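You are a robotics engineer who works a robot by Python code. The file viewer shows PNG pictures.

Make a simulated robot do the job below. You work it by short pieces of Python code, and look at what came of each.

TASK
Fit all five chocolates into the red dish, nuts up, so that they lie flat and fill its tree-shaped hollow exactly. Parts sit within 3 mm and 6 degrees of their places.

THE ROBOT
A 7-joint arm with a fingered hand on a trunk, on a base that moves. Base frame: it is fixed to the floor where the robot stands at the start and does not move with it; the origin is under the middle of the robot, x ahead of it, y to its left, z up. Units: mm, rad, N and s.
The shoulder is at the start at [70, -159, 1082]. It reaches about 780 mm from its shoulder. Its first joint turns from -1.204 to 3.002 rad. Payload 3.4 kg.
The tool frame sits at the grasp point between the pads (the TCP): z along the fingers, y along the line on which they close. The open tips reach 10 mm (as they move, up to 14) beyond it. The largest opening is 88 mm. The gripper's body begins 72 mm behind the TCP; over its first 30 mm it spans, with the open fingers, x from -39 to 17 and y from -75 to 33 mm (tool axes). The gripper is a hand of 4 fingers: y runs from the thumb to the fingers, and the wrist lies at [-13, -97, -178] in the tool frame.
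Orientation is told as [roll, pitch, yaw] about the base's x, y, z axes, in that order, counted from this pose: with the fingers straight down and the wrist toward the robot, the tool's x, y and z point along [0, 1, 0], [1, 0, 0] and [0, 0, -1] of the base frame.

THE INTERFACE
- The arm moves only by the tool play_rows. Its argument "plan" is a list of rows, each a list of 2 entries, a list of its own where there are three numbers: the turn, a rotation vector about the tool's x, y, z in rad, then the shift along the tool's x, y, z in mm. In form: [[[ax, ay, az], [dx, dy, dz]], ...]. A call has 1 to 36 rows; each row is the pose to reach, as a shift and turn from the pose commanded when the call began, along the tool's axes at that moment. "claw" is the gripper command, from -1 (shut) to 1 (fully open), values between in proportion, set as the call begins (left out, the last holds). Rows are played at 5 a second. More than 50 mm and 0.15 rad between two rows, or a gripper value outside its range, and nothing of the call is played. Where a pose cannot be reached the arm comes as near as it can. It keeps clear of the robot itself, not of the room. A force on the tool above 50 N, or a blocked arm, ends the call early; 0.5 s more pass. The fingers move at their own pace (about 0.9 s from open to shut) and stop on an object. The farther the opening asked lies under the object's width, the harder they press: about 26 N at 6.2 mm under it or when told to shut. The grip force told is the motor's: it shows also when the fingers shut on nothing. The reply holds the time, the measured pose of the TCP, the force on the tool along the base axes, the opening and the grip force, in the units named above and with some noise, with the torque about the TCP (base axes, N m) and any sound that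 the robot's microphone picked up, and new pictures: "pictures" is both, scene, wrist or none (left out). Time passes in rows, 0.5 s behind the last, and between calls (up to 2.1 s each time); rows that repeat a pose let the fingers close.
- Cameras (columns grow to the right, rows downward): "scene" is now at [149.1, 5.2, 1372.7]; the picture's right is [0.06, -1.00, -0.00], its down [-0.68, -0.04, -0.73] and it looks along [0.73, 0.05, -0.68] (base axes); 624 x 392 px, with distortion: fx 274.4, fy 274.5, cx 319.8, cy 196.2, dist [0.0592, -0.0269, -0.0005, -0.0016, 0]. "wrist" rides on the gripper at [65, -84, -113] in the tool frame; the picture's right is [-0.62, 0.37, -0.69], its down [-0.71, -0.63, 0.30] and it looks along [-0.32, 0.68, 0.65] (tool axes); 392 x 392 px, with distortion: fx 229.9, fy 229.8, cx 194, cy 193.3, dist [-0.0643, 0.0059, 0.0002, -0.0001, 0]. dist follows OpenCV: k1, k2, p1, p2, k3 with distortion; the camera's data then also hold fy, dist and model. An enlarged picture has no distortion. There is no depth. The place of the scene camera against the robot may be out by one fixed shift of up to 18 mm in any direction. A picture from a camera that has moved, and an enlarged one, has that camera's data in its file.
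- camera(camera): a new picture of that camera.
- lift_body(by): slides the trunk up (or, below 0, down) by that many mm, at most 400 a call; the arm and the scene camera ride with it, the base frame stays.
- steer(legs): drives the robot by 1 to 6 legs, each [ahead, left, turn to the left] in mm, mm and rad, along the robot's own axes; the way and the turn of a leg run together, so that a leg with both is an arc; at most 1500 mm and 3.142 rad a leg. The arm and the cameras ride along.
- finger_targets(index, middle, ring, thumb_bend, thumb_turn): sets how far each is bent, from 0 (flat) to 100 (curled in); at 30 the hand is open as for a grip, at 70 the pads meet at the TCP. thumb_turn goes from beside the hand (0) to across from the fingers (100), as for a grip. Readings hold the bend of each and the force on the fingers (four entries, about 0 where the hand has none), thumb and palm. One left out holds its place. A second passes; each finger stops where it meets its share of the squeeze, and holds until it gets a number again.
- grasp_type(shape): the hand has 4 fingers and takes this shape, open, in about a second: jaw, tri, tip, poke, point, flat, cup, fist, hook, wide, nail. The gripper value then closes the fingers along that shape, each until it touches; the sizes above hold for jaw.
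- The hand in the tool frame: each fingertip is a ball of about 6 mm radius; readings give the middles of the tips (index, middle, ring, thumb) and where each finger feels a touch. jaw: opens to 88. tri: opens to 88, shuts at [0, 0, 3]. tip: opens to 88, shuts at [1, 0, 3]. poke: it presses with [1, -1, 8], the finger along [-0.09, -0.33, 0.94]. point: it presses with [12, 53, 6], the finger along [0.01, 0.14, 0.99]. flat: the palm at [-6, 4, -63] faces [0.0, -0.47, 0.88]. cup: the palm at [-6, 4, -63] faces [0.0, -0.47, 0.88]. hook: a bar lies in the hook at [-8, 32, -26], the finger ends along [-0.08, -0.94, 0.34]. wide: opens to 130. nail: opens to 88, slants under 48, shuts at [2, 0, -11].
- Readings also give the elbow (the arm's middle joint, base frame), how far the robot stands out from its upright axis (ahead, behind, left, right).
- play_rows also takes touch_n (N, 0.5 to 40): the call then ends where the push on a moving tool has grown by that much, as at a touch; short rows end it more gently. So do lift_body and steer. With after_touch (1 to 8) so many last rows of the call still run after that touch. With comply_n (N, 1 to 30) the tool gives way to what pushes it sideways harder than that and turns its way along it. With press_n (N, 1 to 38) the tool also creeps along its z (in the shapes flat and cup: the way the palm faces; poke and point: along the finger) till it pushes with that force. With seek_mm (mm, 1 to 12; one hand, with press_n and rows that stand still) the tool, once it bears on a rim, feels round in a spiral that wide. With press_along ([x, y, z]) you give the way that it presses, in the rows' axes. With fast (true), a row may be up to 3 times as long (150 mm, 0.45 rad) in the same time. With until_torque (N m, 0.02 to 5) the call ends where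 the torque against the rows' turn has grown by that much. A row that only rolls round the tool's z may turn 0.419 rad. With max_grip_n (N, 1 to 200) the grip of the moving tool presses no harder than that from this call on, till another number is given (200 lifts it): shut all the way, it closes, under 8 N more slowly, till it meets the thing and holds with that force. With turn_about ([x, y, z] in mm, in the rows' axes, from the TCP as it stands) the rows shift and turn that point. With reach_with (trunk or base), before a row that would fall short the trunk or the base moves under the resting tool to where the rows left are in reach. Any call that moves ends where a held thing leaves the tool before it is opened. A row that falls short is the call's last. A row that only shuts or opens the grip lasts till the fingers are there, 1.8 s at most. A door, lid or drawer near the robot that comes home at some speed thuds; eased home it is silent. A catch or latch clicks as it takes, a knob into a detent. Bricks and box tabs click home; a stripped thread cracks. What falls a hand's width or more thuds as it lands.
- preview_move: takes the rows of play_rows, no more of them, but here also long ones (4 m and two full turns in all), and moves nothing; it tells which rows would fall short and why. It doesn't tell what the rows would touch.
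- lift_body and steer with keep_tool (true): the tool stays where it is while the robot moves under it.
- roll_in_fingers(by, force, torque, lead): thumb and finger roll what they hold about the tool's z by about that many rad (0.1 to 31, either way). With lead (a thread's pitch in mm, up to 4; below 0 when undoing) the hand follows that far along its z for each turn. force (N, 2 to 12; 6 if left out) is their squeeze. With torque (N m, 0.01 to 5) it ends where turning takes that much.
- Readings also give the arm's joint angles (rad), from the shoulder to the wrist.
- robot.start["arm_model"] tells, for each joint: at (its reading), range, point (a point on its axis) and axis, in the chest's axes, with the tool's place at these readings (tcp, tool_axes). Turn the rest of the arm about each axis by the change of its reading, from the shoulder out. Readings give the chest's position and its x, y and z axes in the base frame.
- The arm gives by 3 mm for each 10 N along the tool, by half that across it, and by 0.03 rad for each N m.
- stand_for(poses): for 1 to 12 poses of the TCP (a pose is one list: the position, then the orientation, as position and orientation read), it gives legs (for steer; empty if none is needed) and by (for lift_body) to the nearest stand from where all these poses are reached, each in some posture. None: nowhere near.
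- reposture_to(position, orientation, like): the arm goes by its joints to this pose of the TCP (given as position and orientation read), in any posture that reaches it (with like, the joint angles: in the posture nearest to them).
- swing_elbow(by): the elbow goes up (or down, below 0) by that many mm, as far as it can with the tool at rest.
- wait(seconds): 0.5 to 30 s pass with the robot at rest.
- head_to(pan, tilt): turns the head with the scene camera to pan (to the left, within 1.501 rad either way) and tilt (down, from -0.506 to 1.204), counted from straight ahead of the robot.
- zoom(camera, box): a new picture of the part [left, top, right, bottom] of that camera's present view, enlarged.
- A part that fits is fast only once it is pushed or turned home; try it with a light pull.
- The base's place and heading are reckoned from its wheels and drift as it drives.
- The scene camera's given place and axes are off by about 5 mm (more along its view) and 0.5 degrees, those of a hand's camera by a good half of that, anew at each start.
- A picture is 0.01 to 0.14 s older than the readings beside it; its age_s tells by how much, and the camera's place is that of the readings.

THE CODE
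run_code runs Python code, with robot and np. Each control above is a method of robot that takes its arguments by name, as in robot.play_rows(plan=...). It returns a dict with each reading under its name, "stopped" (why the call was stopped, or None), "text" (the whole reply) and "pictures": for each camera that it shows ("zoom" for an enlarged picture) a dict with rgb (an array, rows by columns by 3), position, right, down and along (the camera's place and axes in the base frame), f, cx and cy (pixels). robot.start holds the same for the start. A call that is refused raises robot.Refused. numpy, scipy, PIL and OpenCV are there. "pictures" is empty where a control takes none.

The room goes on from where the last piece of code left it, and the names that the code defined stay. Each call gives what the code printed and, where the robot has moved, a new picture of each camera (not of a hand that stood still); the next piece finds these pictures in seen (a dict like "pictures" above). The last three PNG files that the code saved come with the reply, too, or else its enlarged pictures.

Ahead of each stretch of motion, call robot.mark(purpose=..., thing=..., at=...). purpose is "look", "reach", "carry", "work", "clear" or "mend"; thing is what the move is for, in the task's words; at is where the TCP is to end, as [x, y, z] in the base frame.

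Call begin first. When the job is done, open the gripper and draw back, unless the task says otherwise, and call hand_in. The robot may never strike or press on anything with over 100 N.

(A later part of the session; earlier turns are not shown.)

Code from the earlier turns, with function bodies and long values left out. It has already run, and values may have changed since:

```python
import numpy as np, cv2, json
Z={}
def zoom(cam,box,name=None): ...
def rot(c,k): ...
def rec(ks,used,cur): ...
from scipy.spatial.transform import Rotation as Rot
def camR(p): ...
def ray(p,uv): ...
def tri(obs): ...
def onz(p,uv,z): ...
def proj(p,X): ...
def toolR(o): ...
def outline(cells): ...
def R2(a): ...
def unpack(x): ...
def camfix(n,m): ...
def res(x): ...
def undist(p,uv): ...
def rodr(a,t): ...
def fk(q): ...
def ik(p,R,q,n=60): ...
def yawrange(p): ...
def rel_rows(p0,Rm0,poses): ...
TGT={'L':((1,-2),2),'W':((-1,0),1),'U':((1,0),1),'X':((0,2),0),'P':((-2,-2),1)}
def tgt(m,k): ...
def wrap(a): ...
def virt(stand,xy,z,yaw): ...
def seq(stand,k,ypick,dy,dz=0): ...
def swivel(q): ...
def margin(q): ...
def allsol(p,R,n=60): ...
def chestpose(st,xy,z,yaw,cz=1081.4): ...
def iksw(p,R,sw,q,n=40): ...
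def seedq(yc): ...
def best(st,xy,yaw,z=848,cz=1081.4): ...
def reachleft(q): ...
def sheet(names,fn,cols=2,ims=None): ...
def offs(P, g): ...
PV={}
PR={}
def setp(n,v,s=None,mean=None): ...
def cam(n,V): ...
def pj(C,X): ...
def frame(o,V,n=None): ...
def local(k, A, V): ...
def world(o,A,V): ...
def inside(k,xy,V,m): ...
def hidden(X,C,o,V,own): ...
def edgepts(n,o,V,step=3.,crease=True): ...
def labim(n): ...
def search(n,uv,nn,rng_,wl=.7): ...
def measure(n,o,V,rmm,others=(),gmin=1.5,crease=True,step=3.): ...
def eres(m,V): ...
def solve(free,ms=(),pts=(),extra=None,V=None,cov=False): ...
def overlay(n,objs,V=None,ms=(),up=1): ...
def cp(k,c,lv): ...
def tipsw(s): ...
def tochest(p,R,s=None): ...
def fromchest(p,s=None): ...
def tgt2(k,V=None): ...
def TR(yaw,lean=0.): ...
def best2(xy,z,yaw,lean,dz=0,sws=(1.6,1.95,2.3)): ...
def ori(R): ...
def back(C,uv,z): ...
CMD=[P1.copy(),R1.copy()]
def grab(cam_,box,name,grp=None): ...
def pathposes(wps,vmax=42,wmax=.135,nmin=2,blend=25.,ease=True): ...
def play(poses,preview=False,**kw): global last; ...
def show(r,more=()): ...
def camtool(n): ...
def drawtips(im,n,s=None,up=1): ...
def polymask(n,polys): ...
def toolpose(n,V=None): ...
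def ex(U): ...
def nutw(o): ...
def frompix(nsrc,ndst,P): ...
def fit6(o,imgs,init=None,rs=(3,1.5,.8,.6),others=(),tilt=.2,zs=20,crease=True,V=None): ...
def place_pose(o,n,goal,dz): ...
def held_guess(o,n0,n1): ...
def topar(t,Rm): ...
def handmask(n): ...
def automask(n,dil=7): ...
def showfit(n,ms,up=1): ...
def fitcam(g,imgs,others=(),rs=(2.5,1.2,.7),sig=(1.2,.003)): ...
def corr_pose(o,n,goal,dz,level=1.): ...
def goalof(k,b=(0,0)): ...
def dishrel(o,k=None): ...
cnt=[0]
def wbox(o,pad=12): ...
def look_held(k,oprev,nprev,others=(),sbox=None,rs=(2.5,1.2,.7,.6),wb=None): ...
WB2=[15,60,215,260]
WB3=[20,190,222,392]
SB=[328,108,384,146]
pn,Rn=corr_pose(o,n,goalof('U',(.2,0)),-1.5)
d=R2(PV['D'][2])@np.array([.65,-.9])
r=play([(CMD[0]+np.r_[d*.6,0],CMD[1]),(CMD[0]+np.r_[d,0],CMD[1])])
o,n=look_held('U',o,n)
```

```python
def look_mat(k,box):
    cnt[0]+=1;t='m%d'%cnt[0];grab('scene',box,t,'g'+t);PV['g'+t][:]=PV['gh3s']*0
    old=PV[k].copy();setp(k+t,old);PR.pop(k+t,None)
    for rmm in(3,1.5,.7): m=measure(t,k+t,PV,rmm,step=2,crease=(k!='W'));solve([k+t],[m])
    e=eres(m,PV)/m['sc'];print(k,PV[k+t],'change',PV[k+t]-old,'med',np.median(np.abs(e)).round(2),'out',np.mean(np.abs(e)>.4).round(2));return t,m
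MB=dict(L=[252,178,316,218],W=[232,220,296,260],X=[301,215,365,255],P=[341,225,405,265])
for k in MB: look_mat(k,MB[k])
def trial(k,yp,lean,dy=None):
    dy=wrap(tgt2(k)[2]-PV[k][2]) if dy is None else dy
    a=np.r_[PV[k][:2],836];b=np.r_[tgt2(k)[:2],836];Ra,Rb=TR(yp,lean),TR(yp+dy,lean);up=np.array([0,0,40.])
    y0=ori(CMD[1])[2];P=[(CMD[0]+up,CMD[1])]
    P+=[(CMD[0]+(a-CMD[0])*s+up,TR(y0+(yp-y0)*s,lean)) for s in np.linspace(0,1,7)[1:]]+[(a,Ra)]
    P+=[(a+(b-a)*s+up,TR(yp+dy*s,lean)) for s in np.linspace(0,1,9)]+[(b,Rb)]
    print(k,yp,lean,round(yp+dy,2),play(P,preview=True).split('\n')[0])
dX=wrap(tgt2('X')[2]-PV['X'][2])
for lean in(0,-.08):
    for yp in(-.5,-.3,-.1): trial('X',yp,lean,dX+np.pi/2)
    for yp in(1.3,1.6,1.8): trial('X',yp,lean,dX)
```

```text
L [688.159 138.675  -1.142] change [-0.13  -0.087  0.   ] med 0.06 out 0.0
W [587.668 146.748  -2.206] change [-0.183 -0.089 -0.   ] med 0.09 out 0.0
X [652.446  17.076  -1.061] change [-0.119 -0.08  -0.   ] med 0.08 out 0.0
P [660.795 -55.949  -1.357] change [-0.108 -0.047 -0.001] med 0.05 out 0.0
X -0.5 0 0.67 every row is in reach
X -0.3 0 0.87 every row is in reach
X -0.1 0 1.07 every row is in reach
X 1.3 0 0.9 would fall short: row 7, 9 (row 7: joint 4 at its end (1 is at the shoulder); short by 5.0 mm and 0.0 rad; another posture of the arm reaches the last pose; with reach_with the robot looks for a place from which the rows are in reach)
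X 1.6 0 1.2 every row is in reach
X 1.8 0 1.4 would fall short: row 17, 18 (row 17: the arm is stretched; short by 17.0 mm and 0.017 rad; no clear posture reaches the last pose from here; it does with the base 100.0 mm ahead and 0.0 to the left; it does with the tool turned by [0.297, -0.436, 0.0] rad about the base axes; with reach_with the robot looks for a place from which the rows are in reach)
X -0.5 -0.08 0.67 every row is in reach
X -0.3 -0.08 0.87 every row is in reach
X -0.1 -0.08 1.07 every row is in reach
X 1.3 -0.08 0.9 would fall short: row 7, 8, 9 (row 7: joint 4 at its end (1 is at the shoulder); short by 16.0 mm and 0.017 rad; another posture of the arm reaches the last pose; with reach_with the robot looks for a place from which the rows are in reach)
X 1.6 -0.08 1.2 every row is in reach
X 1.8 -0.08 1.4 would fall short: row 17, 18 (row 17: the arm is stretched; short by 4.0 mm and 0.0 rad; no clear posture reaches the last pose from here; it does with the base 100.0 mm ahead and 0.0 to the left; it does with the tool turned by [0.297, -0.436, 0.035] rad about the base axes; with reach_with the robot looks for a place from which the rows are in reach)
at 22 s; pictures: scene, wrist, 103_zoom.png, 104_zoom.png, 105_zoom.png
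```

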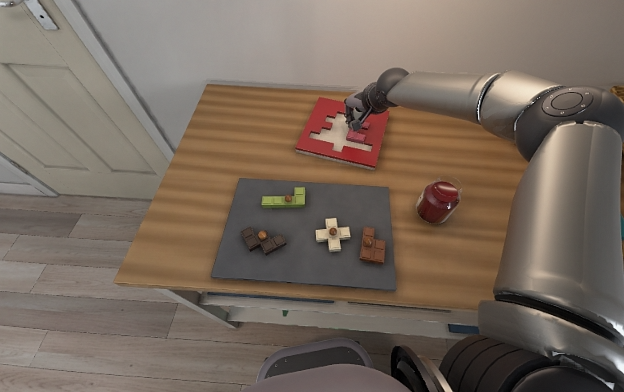

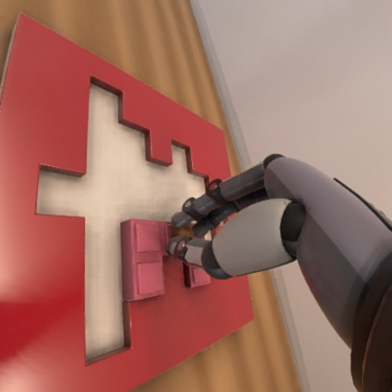

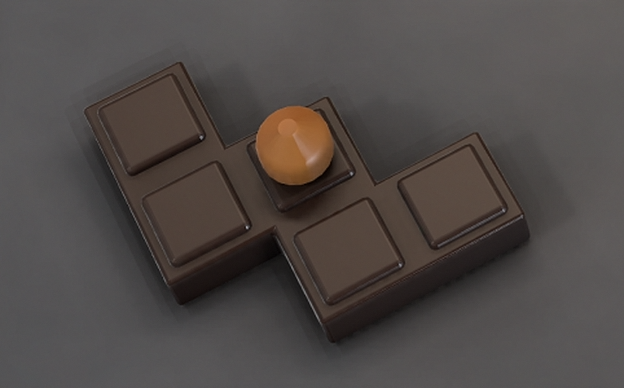

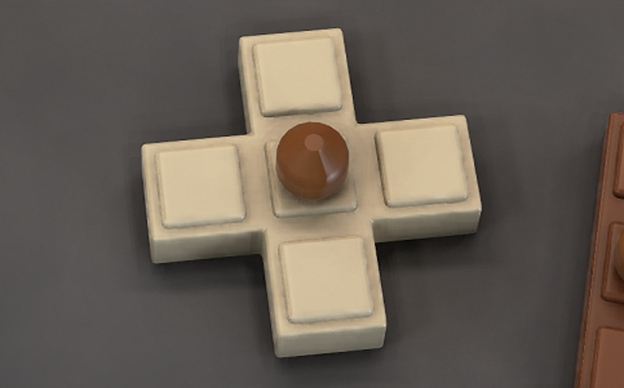

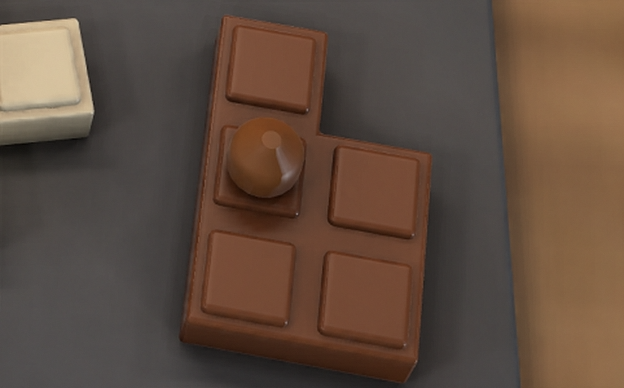

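```python
def chain(*parts):
    sv=list(CMD);ps=[]
    for wps,kw in parts:
        ps+=pathposes(wps,**kw);CMD[:]=[ps[-1][0],ps[-1][1]]
    CMD[:]=sv;return ps
NUTT=np.array([0,-.5,4.8])
def release(thing,claw=-.38):
    robot.mark(purpose='clear',thing=thing,at=(CMD[0]+[0,0,18]).tolist())
    p,R=CMD[0].copy(),CMD[1].copy()
    return play([(p,R),(p+[0,0,1],R),(p+[0,0,7],R),(p+[0,0,18],R)],claw=claw)
def to_pregrasp(k,RG,thing,h=20,claw=-.3):
    g=nutw(k)-RG@NUTT;pre=g+[0,0,h];p0=CMD[0].copy();u=np.r_[(pre-p0)[:2],0];u/=np.linalg.norm(u)
    top=875
    ps=pathposes([(np.r_[(p0+u*15)[:2],top],CMD[1].copy()),(np.r_[(pre-u*15)[:2],top],RG),(pre,RG)],vmax=42,wmax=.135,blend=20)
    t=play(ps,preview=True);print(len(ps),t.split('\n')[0]);assert t.startswith('every')
    robot.mark(purpose='reach',thing=thing,at=g.tolist())
    return play(ps,claw=claw)
r=release('the pink chocolate');print(r['gripper_width'],r['force'],r['finger forces'])
RG=TR(-.25,0)
r=to_pregrasp('X',RG,'the white chocolate');show(r)
```

```text
28.3 [0.9, -0.3, -0.1] [0.1, 0.1, 0.0, 0.0, 0.0, 0.0]
12 every row is in reach
stopped None
time 26.7
position [654.0, 18.6, 854.6]
orientation [0.003, -0.003, -0.249]
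force [0.1, -0.2, 0.7]
torque [-0.02, -0.03, -0.01]
gripper_width 30.8
grasp_force 0.1
fingertips [[8.0, 22.0, 3.4], [-7.4, 20.8, 3.7], [-20.9, -5.9, -47.4], [-0.2, -22.2, 2.1]]
finger forces [0.0, 0.1, 0.1, 0.0, 0.0, 0.0]
joint angles [2.173, 0.387, 0.869, 2.396, -1.792, -1.457, 2.719]
chest position [308.4, -110.5, 1081.3]
cmd [653.049  17.032 855.241] [ 0.    0.   -0.25]
[]
at 27 s; pictures: scene, wrist
```

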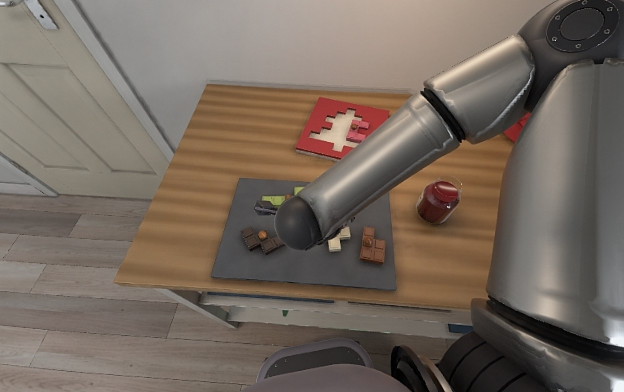

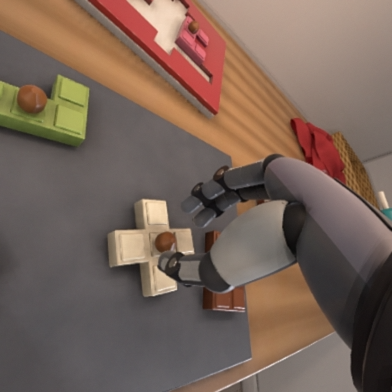

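```python
def fullpoly(n,P):
    p=Z[n];w=robot.start['pictures']['wrist'];P=np.array(P,float)
    return np.c_[(P[:,0]-w['cx'])/w['f']*p['f']+p['cx'],(P[:,1]-w['cy'])/w['f']*p['f']+p['cy']]
OPEN=[[(154,262),(163,248),(205,250),(225,220),(200,232),(178,212),(190,184),(225,163),(275,150),(392,150),(392,392),(340,392),(295,275),(225,297),(185,290),(160,275)]]
def look_pre(k,box=(85,180,225,320)):
    cnt[0]+=1;t='p%d'%cnt[0];g='g'+t;grab('wrist',box,t,g);polymask(t,[fullpoly(t,P) for P in OPEN])
    PR[g]=(np.zeros(6),np.array([2.]*3+[.002]*3))
    for rmm in(3,1.5,.7): m=measure(t,k,PV,rmm,step=2,crease=(k!='W'));solve([g],[m])
    e=eres(m,PV)/m['sc'];tt,Rt=toolpose(t,PV)
    print(PV[g],'n',len(e),'med',np.median(np.abs(e)).round(2),'out',np.mean(np.abs(e)>.4).round(2),'true-cmd',tt-CMD[0],'nut in tool',Rt.T@(nutw(k)-tt))
    return t,m,tt
def look_dish(objs,boxes=([305,104,385,158],[295,100,395,170]),rs=(2,1,.6)):
    cnt[0]+=1;t='q%d'%cnt[0];g='g'+t;ns=[]
    for i,b in enumerate(boxes): grab('scene',b,t+str(i),g);ns.append(t+str(i));automask(ns[-1])
    ms=fitcam(g,ns,objs)
    for o in objs:
        for rmm in rs:
            mm=[m for m in(measure(n,o,PV,rmm,step=2,others=['D']+list(objs),crease=(o[0]!='W')) for n in ns) if m is not None and len(m['A'])];solve([o],mm)
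        e=np.concatenate([eres(m,PV)/m['sc'] for m in mm]);ms+=mm
        print(o,dishrel(o),'n',len(e),'med',np.median(np.abs(e)).round(2),'out',np.mean(np.abs(e)>.4).round(2))
    return ns,ms
setp('Uin',PV[o][:3]);PLACED=['Uin']
ns,msd=look_dish(PLACED)
t,m,tt=look_pre('X')
sheet(None,'s1.png',2,[showfit(ns[0],msd),showfit(t,[m])])
```

```text
gq8 [ 0.081  0.507 -0.448 -0.     0.     0.   ] n 535 med 0.04 out 0.14
Uin [ 0.892 -0.728  0.07 ] n 246 med 0.03 out 0.0
[-0.568  0.021  0.548 -0.     0.    -0.   ] n 143 med 0.03 out 0.0 true-cmd [ 1.     1.296 -0.703] nut in tool [-1.574 -1.175 24.091]
at 27 s; pictures: s1.png
```

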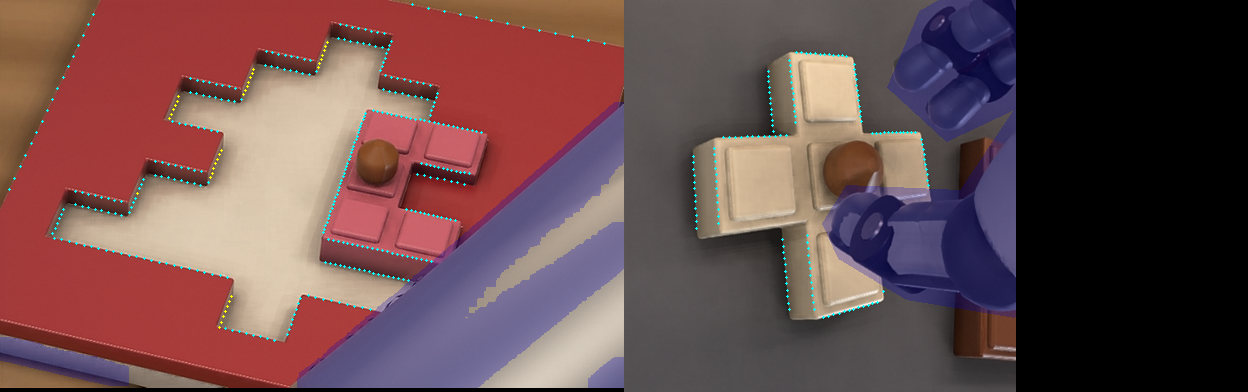

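```python
NUTT=np.array([0,-.5,5.2])
def pick(k,RG,tt,grip=14):
    off=(tt-CMD[0])*np.array([.75,.75,0]);g=nutw(k)-RG@NUTT-off
    r=play(pathposes([(g,RG)],vmax=8,ease=False),touch_n=4);print('down',r['stopped'],r['position'],r['force'],r['finger forces'])
    assert not r['stopped']
    r=play([(g,RG)]*4,claw=-1,max_grip_n=grip);show(r)
    cnt[0]+=1;t='k%d'%cnt[0];gg='g'+t;grab('wrist',[95,175,235,315],t,gg);handmask(t)
    return t
def fit_grasped(k,t,tp):
    PV['g'+t][:]=PV['g'+tp];o=k+t
    ms=fit6(o,[t],[*PV[k],PV['zm'][0],0,0],rs=(4,2,1,.6),tilt=.05,zs=2,crease=(k!='W'))
    tt,Rt=toolpose(t,PV);print('nut in tool',Rt.T@(nutw(o)-tt),'moved',PV[o][:3]-PV[k],'tilt',np.degrees(PV[o][4:]))
    sheet(None,'s1.png',1,[showfit(t,ms,2)]);return o
tk=pick('X',RG,tt);o=fit_grasped('X',tk,t)
```

```text
down None [653.1, 16.4, 836.5] [0.9, -0.6, -0.2] [0.0, 0.0, 0.1, 0.1, 0.0, 0.0]
stopped None
time 30.1
position [652.7, 16.5, 836.8]
orientation [0.002, 0.0, -0.247]
force [-0.3, 0.0, 0.0]
torque [0.0, -0.01, 0.02]
gripper_width 6.5
grasp_force 9.9
fingertips [[7.6, 6.9, 2.5], [-6.8, 9.1, 2.7], [-21.3, -6.0, -51.6], [0.0, -11.0, 1.8]]
finger forces [4.6, 6.4, 0.0, 0.0, 9.0, 0.0]
joint angles [2.124, 0.353, 0.831, 2.384, -1.845, -1.44, 2.768]
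chest position [308.4, -110.5, 1081.3]
cmd [652.299  16.06  835.641] [ 0.    0.   -0.25]
[]
Xk10 [649.858  17.314  -1.08  809.933  -0.002   0.004] sd [0.187 0.256 0.005 0.275 0.009 0.008] n 114 med 0.03 out 0.0
nut in tool [-0.605 -1.076  4.408] moved [-2.706  0.158 -0.018] tilt [-0.088  0.226]
at 30 s; pictures: scene, wrist, s1.png
```

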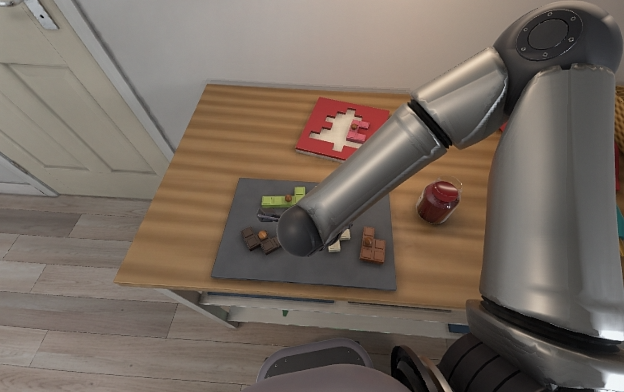

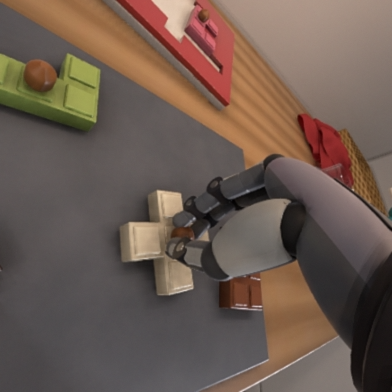

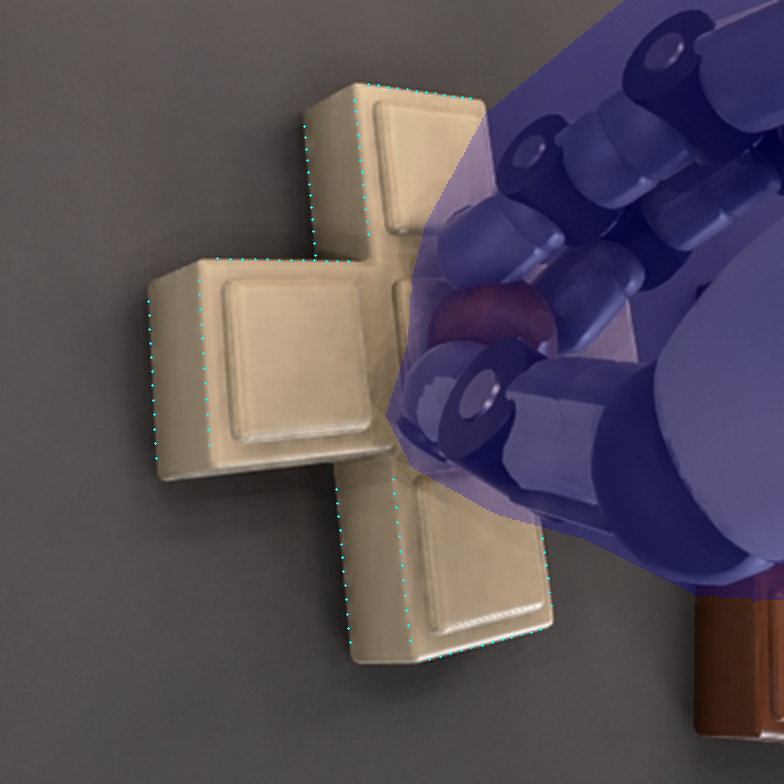

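```python
TGT['X']=((0,2),1)
def carry(k,o,n,goal,thing,dz=18,top=42):
    v=PV[o].copy();PV[o][4:]=0;hp,hR=place_pose(o,n,goal,dz);PV[o][:]=v
    t,Rt=toolpose(n,PV);hR=hR@Rt.T@CMD[1]
    p0=CMD[0].copy();u=np.r_[(hp-p0)[:2],0];u/=np.linalg.norm(u);R_=CMD[1].copy()
    ps=chain(([(p0+[0,0,14],R_)],dict(vmax=9,ease=False)),([(p0+u*6+[0,0,top],R_),(hp-u*3+[0,0,top-dz+3],hR),(hp,hR)],dict(vmax=34,wmax=.13,blend=10)))
    tx=play(ps,preview=True);print(len(ps),tx.split('\n')[0],hp,ori(hR));assert tx.startswith('every')
    robot.mark(purpose='carry',thing=thing,at=(hp-[0,0,dz]).tolist())
    r=play(ps);show(r);return r
r=carry('X',o,tk,goalof('X',(0,.3)),'the white chocolate')
SB=[322,96,378,134];WB2=[15,60,215,260];WB3=[20,190,222,392]
o,n=look_held('X',o,tk,PLACED,rs=(4,2.5,1.2,.7,.6))
```

```text
16 every row is in reach [1005.532  111.264  852.768] [0.    0.    0.938]
stopped None
time 34.6
position [1005.5, 109.9, 854.0]
orientation [0.004, -0.002, 0.938]
force [-0.6, 0.3, 0.1]
torque [0.01, 0.02, 0.0]
gripper_width 5.9
grasp_force 10.1
fingertips [[8.3, 6.4, 2.7], [-8.9, 8.4, 3.9], [-21.5, -3.6, -54.4], [1.3, -10.6, 1.9]]
finger forces [4.8, 7.6, 0.0, 0.0, 8.4, 0.1]
joint angles [1.634, 0.463, 1.134, 0.696, -1.04, -0.726, -0.283]
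chest position [309.7, -110.0, 1081.6]
cmd [1005.532  111.264  852.768] [-0.     0.     0.938]
[]
gh11w [ 0.332 -1.876  0.848 -0.001 -0.001 -0.001] n 160 med 0.05 out 0.06
gh11s [-0.142  0.66   0.005 -0.001 -0.    -0.   ] n 371 med 0.06 out 0.11
expected [1005.833  111.689    0.108  828.775   -0.001    0.001]
Xh11 [1005.652  111.247   -0.068  827.554   -0.076    0.064] sd [0.239 0.124 0.004 0.239 0.004 0.004] n 353 med 0.08 out 0.01
nut in tool [-0.857  0.403  5.728] rel dish [ -1.256   0.711 -10.114] dz 17.17197445506099 tilt deg [-4.332  3.642]
at 35 s; pictures: scene, wrist, s1.png, s2.png
```

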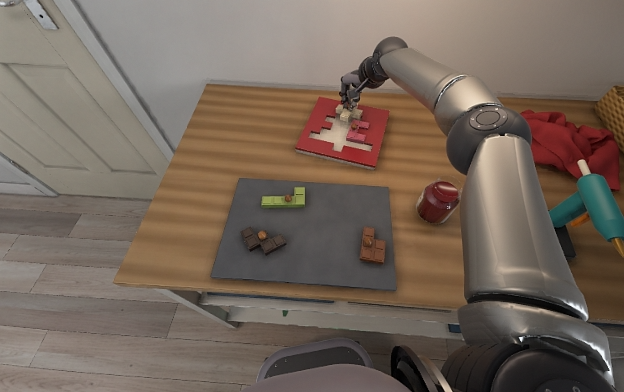

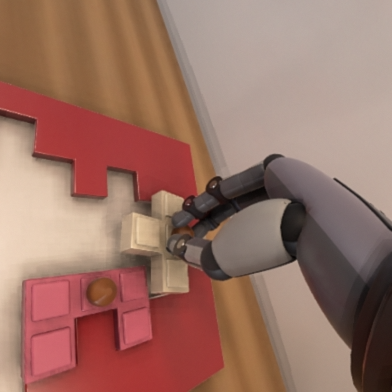

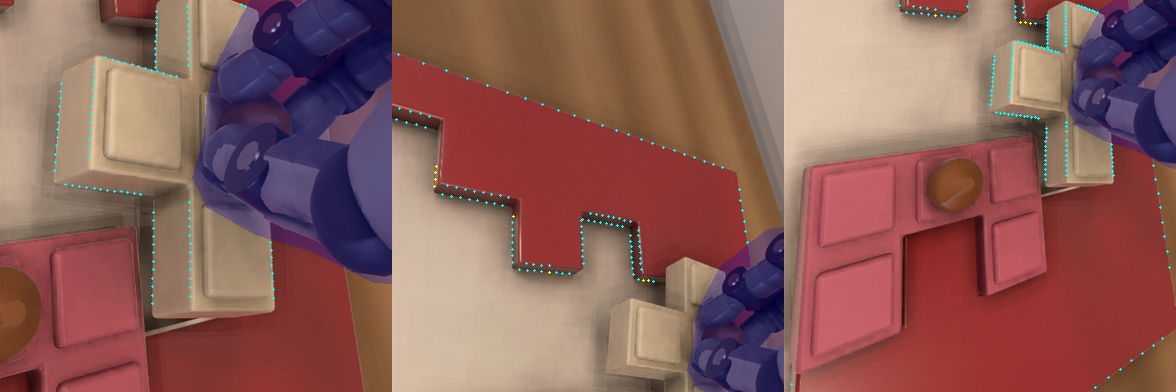

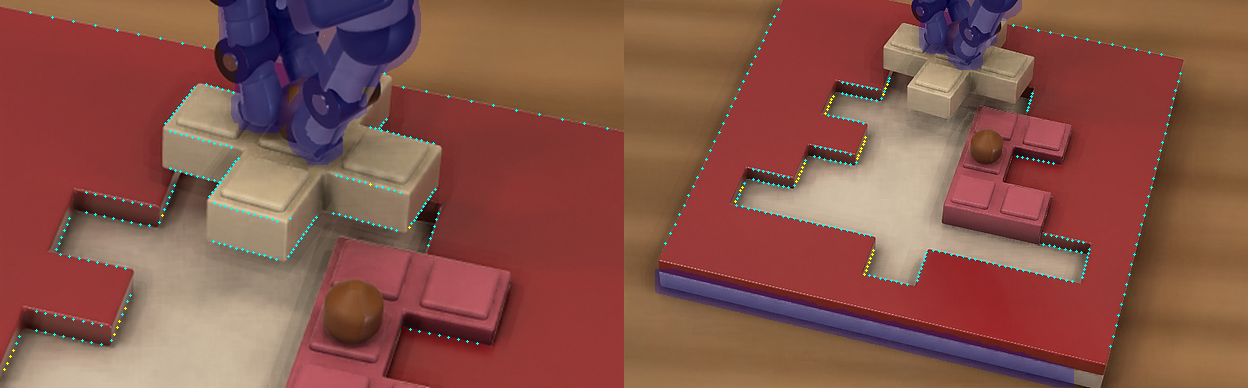

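```python
GX=goalof('X',(0,.2))
pn,Rn=corr_pose(o,n,GX,14);print(pn,ori(Rn),CMD[0])
ps=pathposes([(pn,Rn)],vmax=4,wmax=.06);print(play(ps,preview=True))
r=play(ps,touch_n=3);show(r)
WB2=[0,60,210,270];WB3=[20,190,222,392]
o,n=look_held('X',o,n,PLACED)
```

```text
[1003.598  107.8    849.619] [-0.007 -0.099  1.115] [1005.532  111.264  852.768]
every row is in reach
fingertips at the last pose, as now bent (base frame): [[1000.0, 118.0, 847.0], [1016.0, 112.0, 847.0], [1018.0, 90.0, 904.0], [998.0, 100.0, 847.0]]
stopped None
time 36.6
position [1002.5, 107.3, 848.5]
orientation [-0.006, -0.095, 1.112]
force [-0.4, -1.0, -0.8]
torque [-0.01, 0.0, -0.02]
gripper_width 6.8
grasp_force 9.0
fingertips [[7.0, 6.2, 2.9], [-8.1, 8.7, 4.4], [-21.5, -3.6, -54.4], [-0.4, -11.0, 0.9]]
finger forces [4.3, 8.0, 0.0, 0.0, 8.0, 0.0]
joint angles [1.574, 0.543, 1.258, 0.745, -0.955, -0.693, -0.583]
chest position [309.8, -110.0, 1081.6]
cmd [1003.598  107.8    849.619] [-0.007 -0.099  1.115]
[]
gh12w [ 1.253 -1.234  1.325 -0.    -0.    -0.   ] n 162 med 0.06 out 0.07
gh12s [-0.147  0.524  0.054 -0.001 -0.    -0.   ] n 353 med 0.06 out 0.1
expected [1004.754  110.341    0.104  824.06    -0.005   -0.   ]
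Xh12 [1004.579  110.147    0.194  824.147    0.011    0.014] sd [0.241 0.155 0.004 0.236 0.004 0.004] n 325 med 0.09 out 0.02
nut in tool [-1.185  0.008  5.607] rel dish [-0.278 -0.475  4.882] dz 13.76553198123338 tilt deg [0.629 0.831]
at 37 s; pictures: scene, wrist, s1.png, s2.png
```

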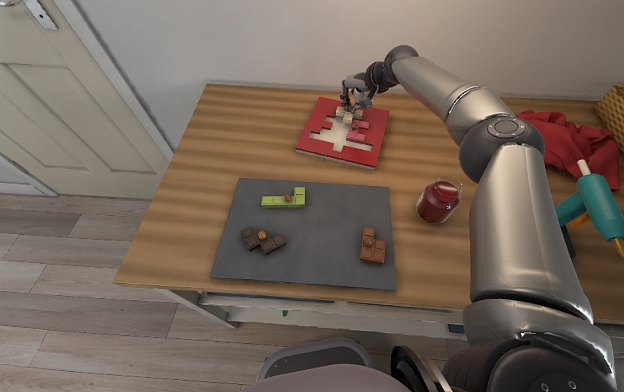

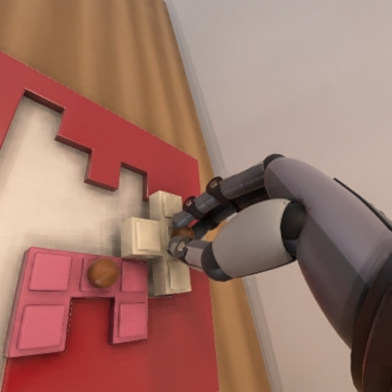

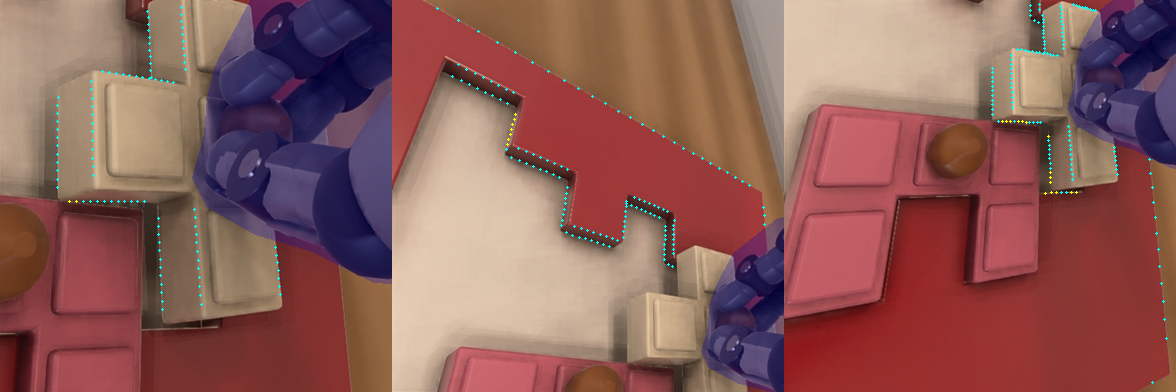

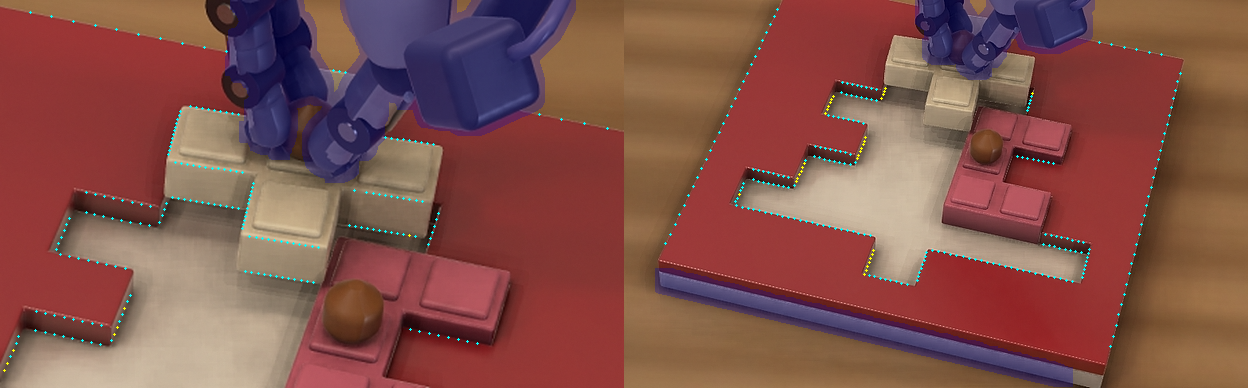

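```python
pn,Rn=corr_pose(o,n,GX,13);print(pn,ori(Rn),CMD[0])
ps=pathposes([(pn,Rn)],vmax=4,wmax=.05)
r=play(ps,touch_n=3);show(r)
o,n=look_held('X',o,n,PLACED)
```

```text
[1003.943  107.997  848.836] [-0.025 -0.095  1.031] [1003.598  107.8    849.619]
stopped None
time 37.7
position [1004.6, 108.6, 849.3]
orientation [-0.021, -0.09, 1.028]
force [-0.2, 0.8, -0.6]
torque [0.02, 0.02, 0.01]
gripper_width 6.8
grasp_force 9.9
fingertips [[7.0, 6.2, 2.9], [-8.1, 8.7, 4.4], [-21.5, -3.6, -54.4], [-0.4, -11.0, 0.9]]
finger forces [4.3, 8.2, 0.1, 0.0, 7.9, 0.0]
joint angles [1.621, 0.55, 1.161, 0.822, -1.021, -0.611, -0.396]
chest position [309.8, -110.0, 1081.6]
cmd [1003.943  107.997  848.836] [-0.025 -0.095  1.031]
[]
gh13w [ 0.208 -0.093  1.364  0.    -0.     0.   ] n 175 med 0.06 out 0.03
gh13s [-0.164  0.549  0.063 -0.001 -0.    -0.   ] n 359 med 0.06 out 0.1
expected [1006.102  110.662    0.108  822.716    0.001    0.003]
Xh13 [1005.998  110.459    0.116  822.86    -0.001    0.006] sd [0.292 0.163 0.004 0.281 0.004 0.004] n 316 med 0.08 out 0.0
nut in tool [-1.226 -0.149  5.448] rel dish [-0.435  0.97   0.415] dz 12.47816554479948 tilt deg [-0.069  0.328]
at 38 s; pictures: scene, wrist, s1.png, s2.png
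```

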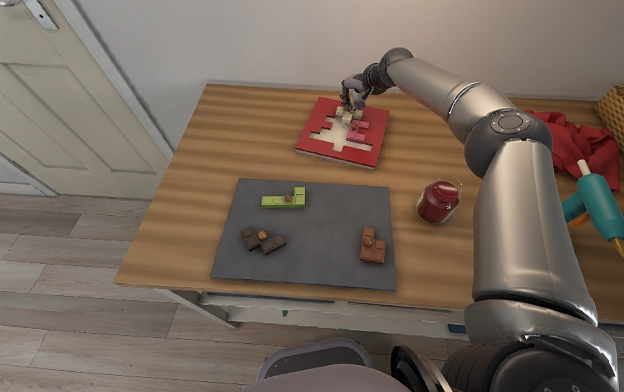

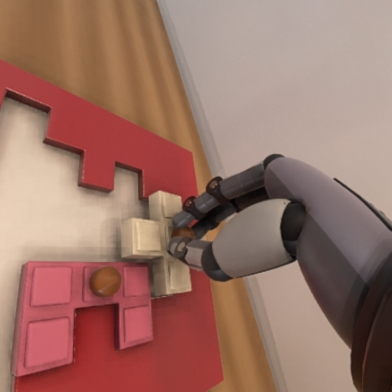

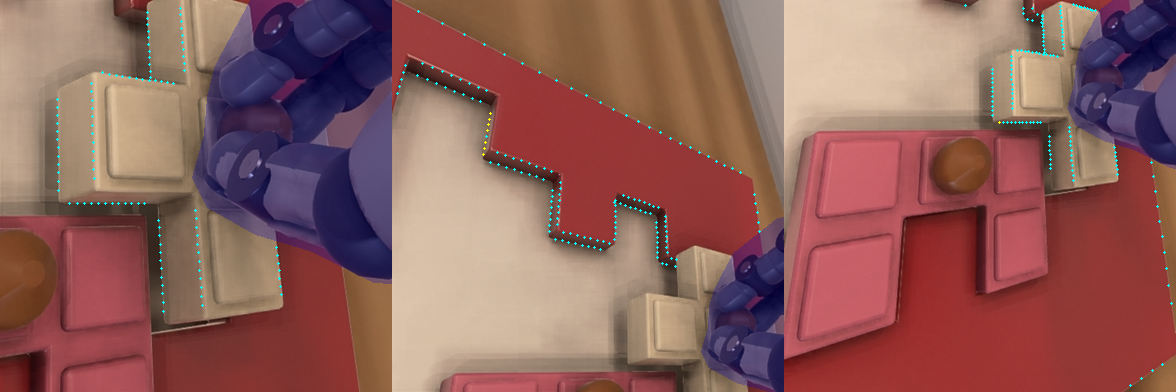

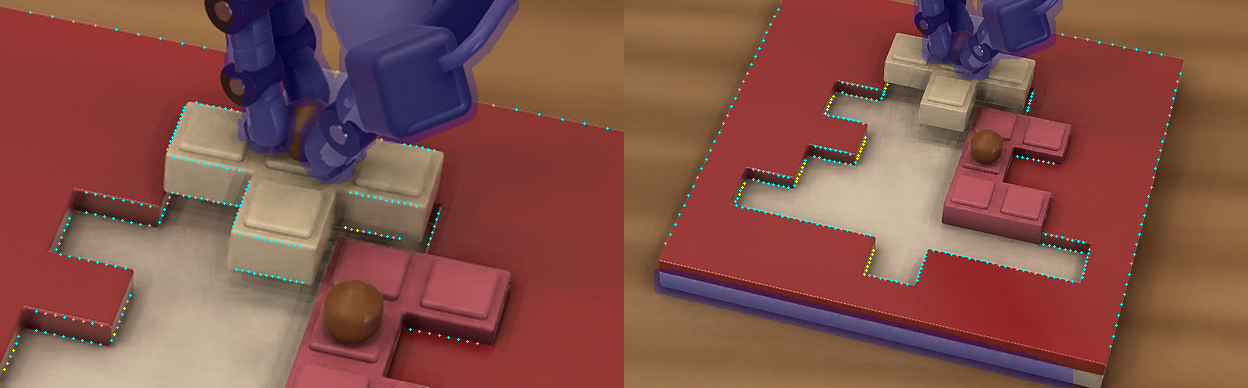

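```python
def insert(o,n,goal,dzs=(10.5,8.5,6.5,4,1.5,-.8),touch=3):
    ps=[corr_pose(o,n,goal,dz) for dz in dzs if dz<PV[o][3]-PV['zf'][0]]
    r=play(ps,touch_n=touch);show(r);return r
r=insert(o,n,goalof('X',(.1,.1)))
o,n=look_held('X',o,n,PLACED)
```

```text
stopped None
time 39.2
position [1003.9, 107.1, 835.2]
orientation [-0.023, -0.099, 1.03]
force [0.8, 0.2, 0.6]
torque [-0.04, 0.02, 0.0]
gripper_width 7.9
grasp_force 9.4
fingertips [[7.8, 5.4, 2.9], [-8.5, 9.5, 2.8], [-21.5, -3.6, -54.4], [-0.4, -11.0, 0.9]]
finger forces [3.7, 8.0, 0.1, 0.0, 8.5, 0.1]
joint angles [1.599, 0.553, 1.155, 0.827, -1.019, -0.578, -0.405]
chest position [309.7, -110.0, 1081.6]
cmd [1002.993  107.35   835.551] [-0.029 -0.099  1.025]
[]
gh14w [ 0.459 -0.844  1.794 -0.    -0.001 -0.   ] n 153 med 0.04 out 0.03
gh14s [-0.019  0.551  0.051 -0.001 -0.    -0.   ] n 337 med 0.06 out 0.09
expected [1005.194  110.013    0.116  810.02     0.003   -0.   ]
Xh14 [1005.359  109.947    0.11   810.472   -0.      -0.003] sd [0.348 0.192 0.004 0.341 0.004 0.005] n 235 med 0.06 out 0.07
nut in tool [-1.325 -0.043  5.007] rel dish [0.005 0.279 0.113] dz 0.09013909808754761 tilt deg [-0.017 -0.18 ]
at 39 s; pictures: scene, wrist, s1.png, s2.png
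```

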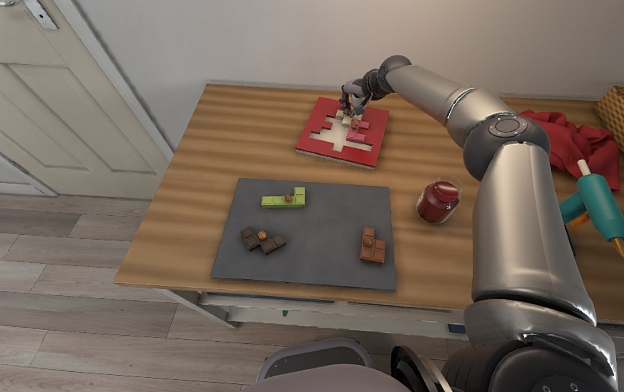

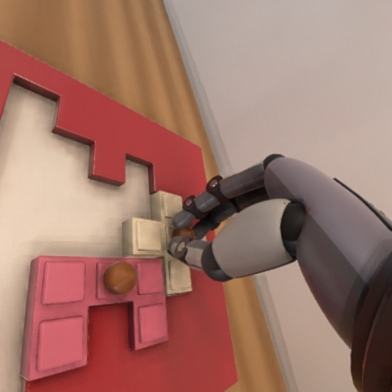

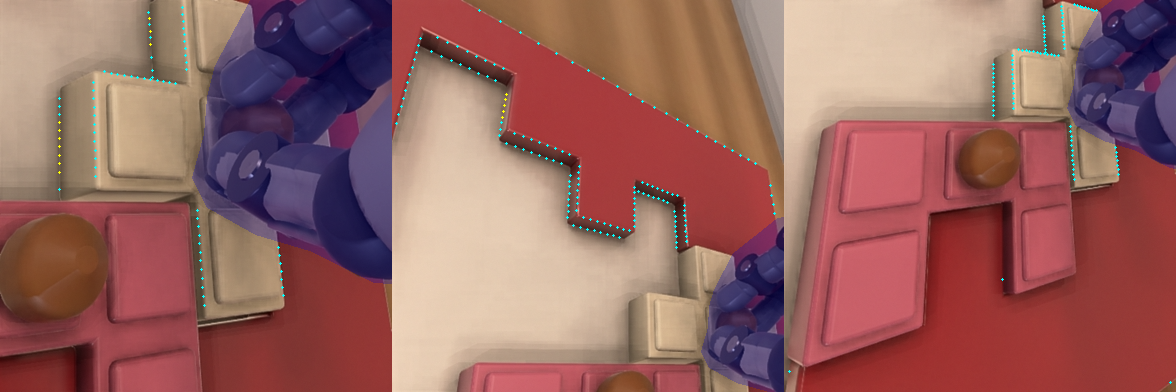

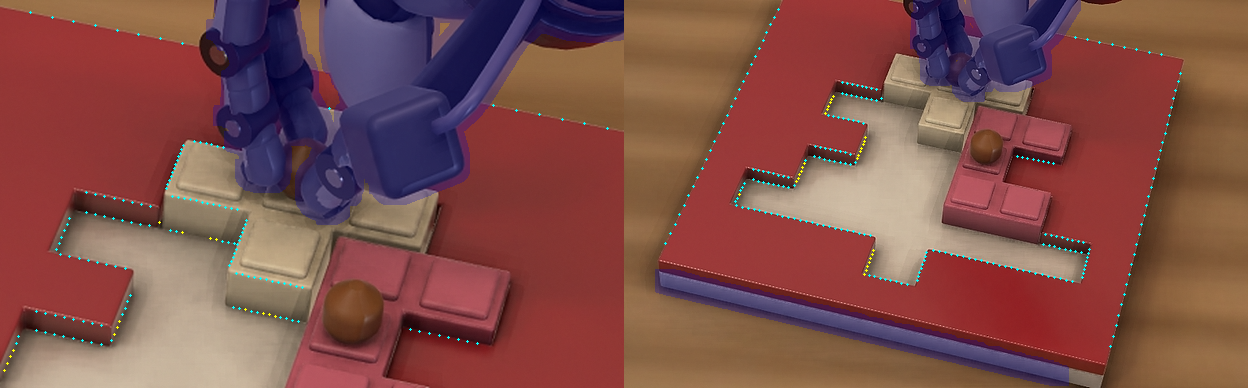

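```python
setp('Xin',PV[o][:3]);PLACED=['Uin','Xin']
def trial(k,yp,lean,dy=None,ex=()):
    dy=wrap(tgt2(k)[2]-PV[k][2]) if dy is None else dy
    a=np.r_[PV[k][:2],836];b=np.r_[tgt2(k)[:2],836];Ra,Rb=TR(yp,lean),TR(yp+dy,lean);up=np.array([0,0,40.])
    y0=ori(CMD[1])[2];P=[(CMD[0]+up,CMD[1])]
    P+=[(CMD[0]+(a-CMD[0])*s+up,TR(y0+(yp-y0)*s,lean)) for s in np.linspace(0,1,7)[1:]]+[(a,Ra)]
    P+=[(a+(b-a)*s+up,TR(yp+dy*s,lean)) for s in np.linspace(0,1,9)]+[(b,Rb)]
    P+=[(b,TR(yp+dy+e1,lean+e2)) for e1,e2 in ex]
    print(k,yp,lean,round(yp+dy,2),play(P,preview=True).split('\n')[0][:170])
for lean in(-.1,-.17,-.25):
    for yp in(-.8,-.7,-.6,-.5): trial('W',yp,lean,ex=[(.17,0),(0,.1),(.17,.1)])
```

```text
W -0.8 -0.1 1.51 would fall short: row 21 (row 21: the arm is stretched; short by 1.0 mm and 0.052 rad; no clear posture reaches the last pose from here; it does with the base 100.0 mm ah
W -0.7 -0.1 1.61 would fall short: row 21 (row 21: the arm is stretched; short by 1.0 mm and 0.157 rad; no clear posture reaches the last pose from here; it does with the base 100.0 mm ah
W -0.6 -0.1 1.71 would fall short: row 19, 20, 21 (row 19: the arm is stretched; short by 2.0 mm and 0.07 rad; no clear posture reaches the last pose from here; it does with the base 100.
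W -0.5 -0.1 1.81 would fall short: row 19, 20, 21 (row 19: the arm is stretched; short by 2.0 mm and 0.175 rad; no clear posture reaches the last pose from here; it does with the base 100
W -0.8 -0.17 1.51 every row is in reach
W -0.7 -0.17 1.61 every row is in reach
W -0.6 -0.17 1.71 would fall short: row 21 (row 21: the arm is stretched; short by 3.0 mm and 0.105 rad; no clear posture reaches the last pose from here; it does with the base 100.0 mm ah
W -0.5 -0.17 1.81 would fall short: row 20, 21 (row 20: the arm is stretched; short by 4.0 mm and 0.105 rad; no clear posture reaches the last pose from here; it does with the base 100.0 m
W -0.8 -0.25 1.51 every row is in reach
W -0.7 -0.25 1.61 every row is in reach
W -0.6 -0.25 1.71 every row is in reach
W -0.5 -0.25 1.81 would fall short: row 21 (row 21: the arm is stretched; short by 2.0 mm and 0.087 rad; no clear posture reaches the last pose from here; it does with the base 100.0 mm ah
at 39 s; pictures: scene, wrist
```

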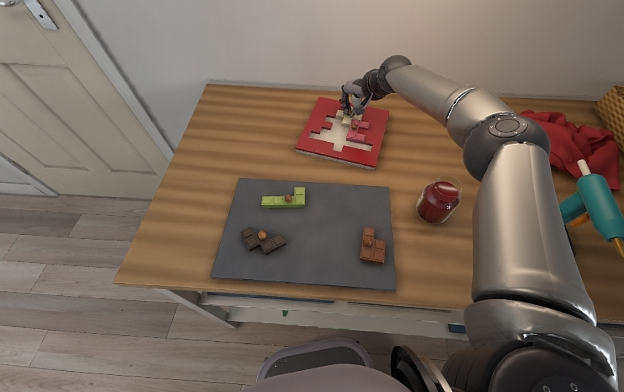

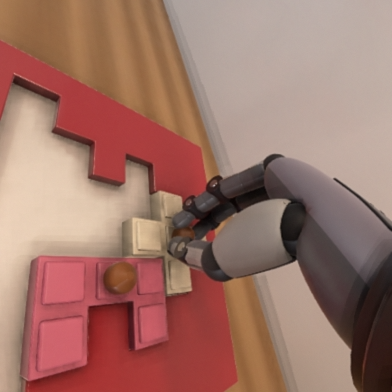

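```python
r=release('the white chocolate');print(r['gripper_width'],r['force'],r['finger forces'])
RG=TR(-.75,-.17);NUTT=np.array([0,-.8,5.2])
r=to_pregrasp('W',RG,'the dark chocolate');show(r)
ns,msd=look_dish(PLACED)
t,m,tt=look_pre('W',(75,175,225,325))
sheet(None,'s1.png',2,[showfit(ns[0],msd),showfit(t,[m])])
```

```text
28.0 [0.5, -0.6, -0.7] [0.0, 0.0, 0.0, 0.1, 0.1, 0.0]
16 every row is in reach
stopped None
time 45.9
position [590.5, 148.3, 856.0]
orientation [-0.172, 0.003, -0.749]
force [-0.1, -0.7, 0.3]
torque [0.01, 0.0, 0.0]
gripper_width 28.9
grasp_force 0.0
fingertips [[7.7, 21.8, 3.6], [-8.7, 22.1, 3.4], [-21.3, -6.0, -46.0], [0.0, -21.2, 3.3]]
finger forces [0.1, 0.1, 0.0, 0.0, 0.0, 0.1]
joint angles [2.049, -0.208, 0.979, 1.583, -1.087, -1.611, 2.738]
chest position [308.5, -109.1, 1080.2]
cmd [589.037 146.936 855.566] [-0.17  0.   -0.75]
[]
gq15 [-0.017 -0.007  0.15   0.    -0.    -0.   ] n 46 med 0.03 out 0.33
Traceback (most recent call last):
  File "code40", line 19, in look_dish
    mm=[m for m in(measure(n,o,PV,rmm,step=2,others=['D']+list(objs),crease=(o[0]!='W')) for n in ns) if m is not None and len(m['A'])];solve([o],mm)
                                                                                                                                        ~~~~~^^^^^^^^
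  File "code18", line 121, in solve
    S=least_squares(lambda d:fun(x0+d),np.zeros(len(x0)),x_scale='jac',diff_step=None,max_nfev=25)
  File "code18", line 121, in <lambda>
    S=least_squares(lambda d:fun(x0+d),np.zeros(len(x0)),x_scale='jac',diff_step=None,max_nfev=25)
                             ~~~^^^^^^
  File "code18", line 119, in fun
    return np.concatenate(r)
           ~~~~~~~~~~~~~~^^^
ValueError: need at least one array to concatenate
at 46 s; pictures: scene, wrist, 176_zoom.png, 177_zoom.png
```

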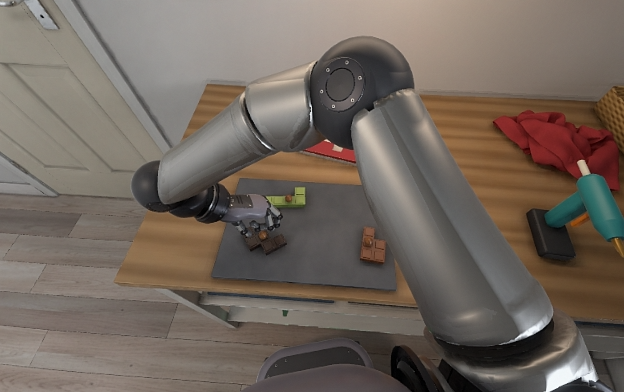

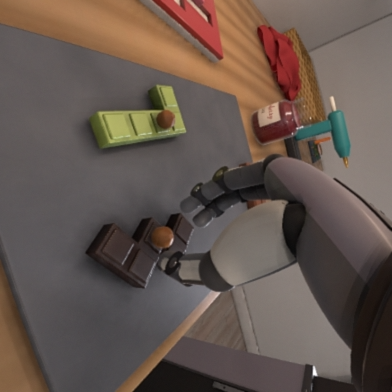

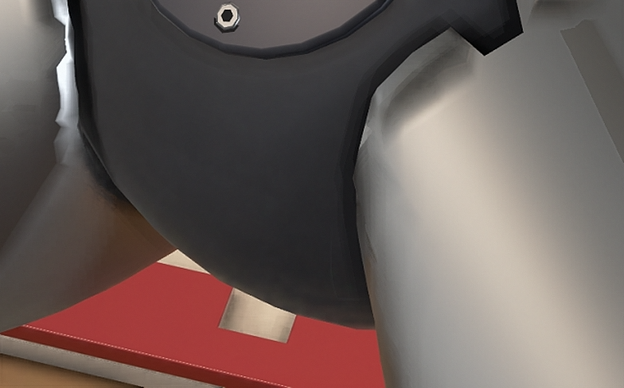

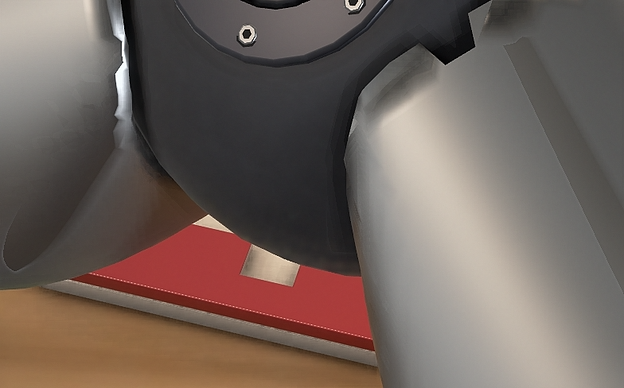

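```python
print(dishrel('Uin'),dishrel('Xin'))
t,m,tt=look_pre('W',(75,175,225,325))
sheet(None,'s1.png',1,[showfit(t,[m],2)])
```

```text
[ 0.892 -0.728  0.07 ] [0.005 0.279 0.113]
[ 0.025  0.115 -1.448  0.001 -0.    -0.   ] n 100 med 0.2 out 0.11 true-cmd [-0.415  2.196  1.136] nut in tool [ 2.34   1.088 26.246]
at 46 s; pictures: s1.png
```

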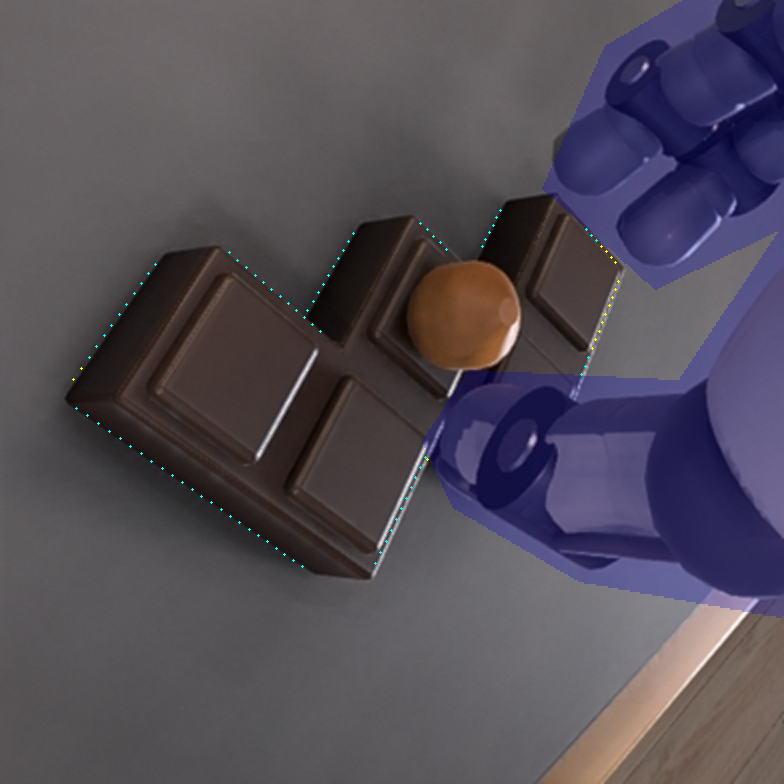

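```python
tk=pick('W',RG,tt,grip=8);o=fit_grasped('W',tk,t)
```

```text
down None [588.8, 146.9, 837.5] [0.3, -0.8, 0.8] [0.1, 0.0, 0.1, 0.0, 0.0, 0.0]
stopped None
time 49.1
position [588.9, 146.8, 837.4]
orientation [-0.172, 0.001, -0.749]
force [0.2, 0.5, 0.3]
torque [0.03, 0.01, 0.0]
gripper_width 6.8
grasp_force 6.4
fingertips [[7.4, 5.8, 3.0], [-7.6, 9.8, 2.6], [-20.7, -6.0, -52.1], [0.0, -11.1, 1.9]]
finger forces [3.8, 3.2, 0.0, 0.0, 4.9, 0.0]
joint angles [2.016, -0.23, 0.944, 1.574, -1.101, -1.573, 2.752]
chest position [308.5, -109.0, 1080.2]
cmd [589.348 145.288 835.566] [-0.17  0.   -0.75]
[]
Wk17 [586.87  145.054  -2.136 809.564  -0.013  -0.013] sd [0.366 1.423 0.012 1.494 0.02  0.03 ] n 53 med 0.1 out 0.04
nut in tool [-2.289  0.629  8.113] moved [-0.982 -1.783  0.07 ] tilt [-0.741 -0.743]
at 49 s; pictures: scene, wrist, s1.png
```

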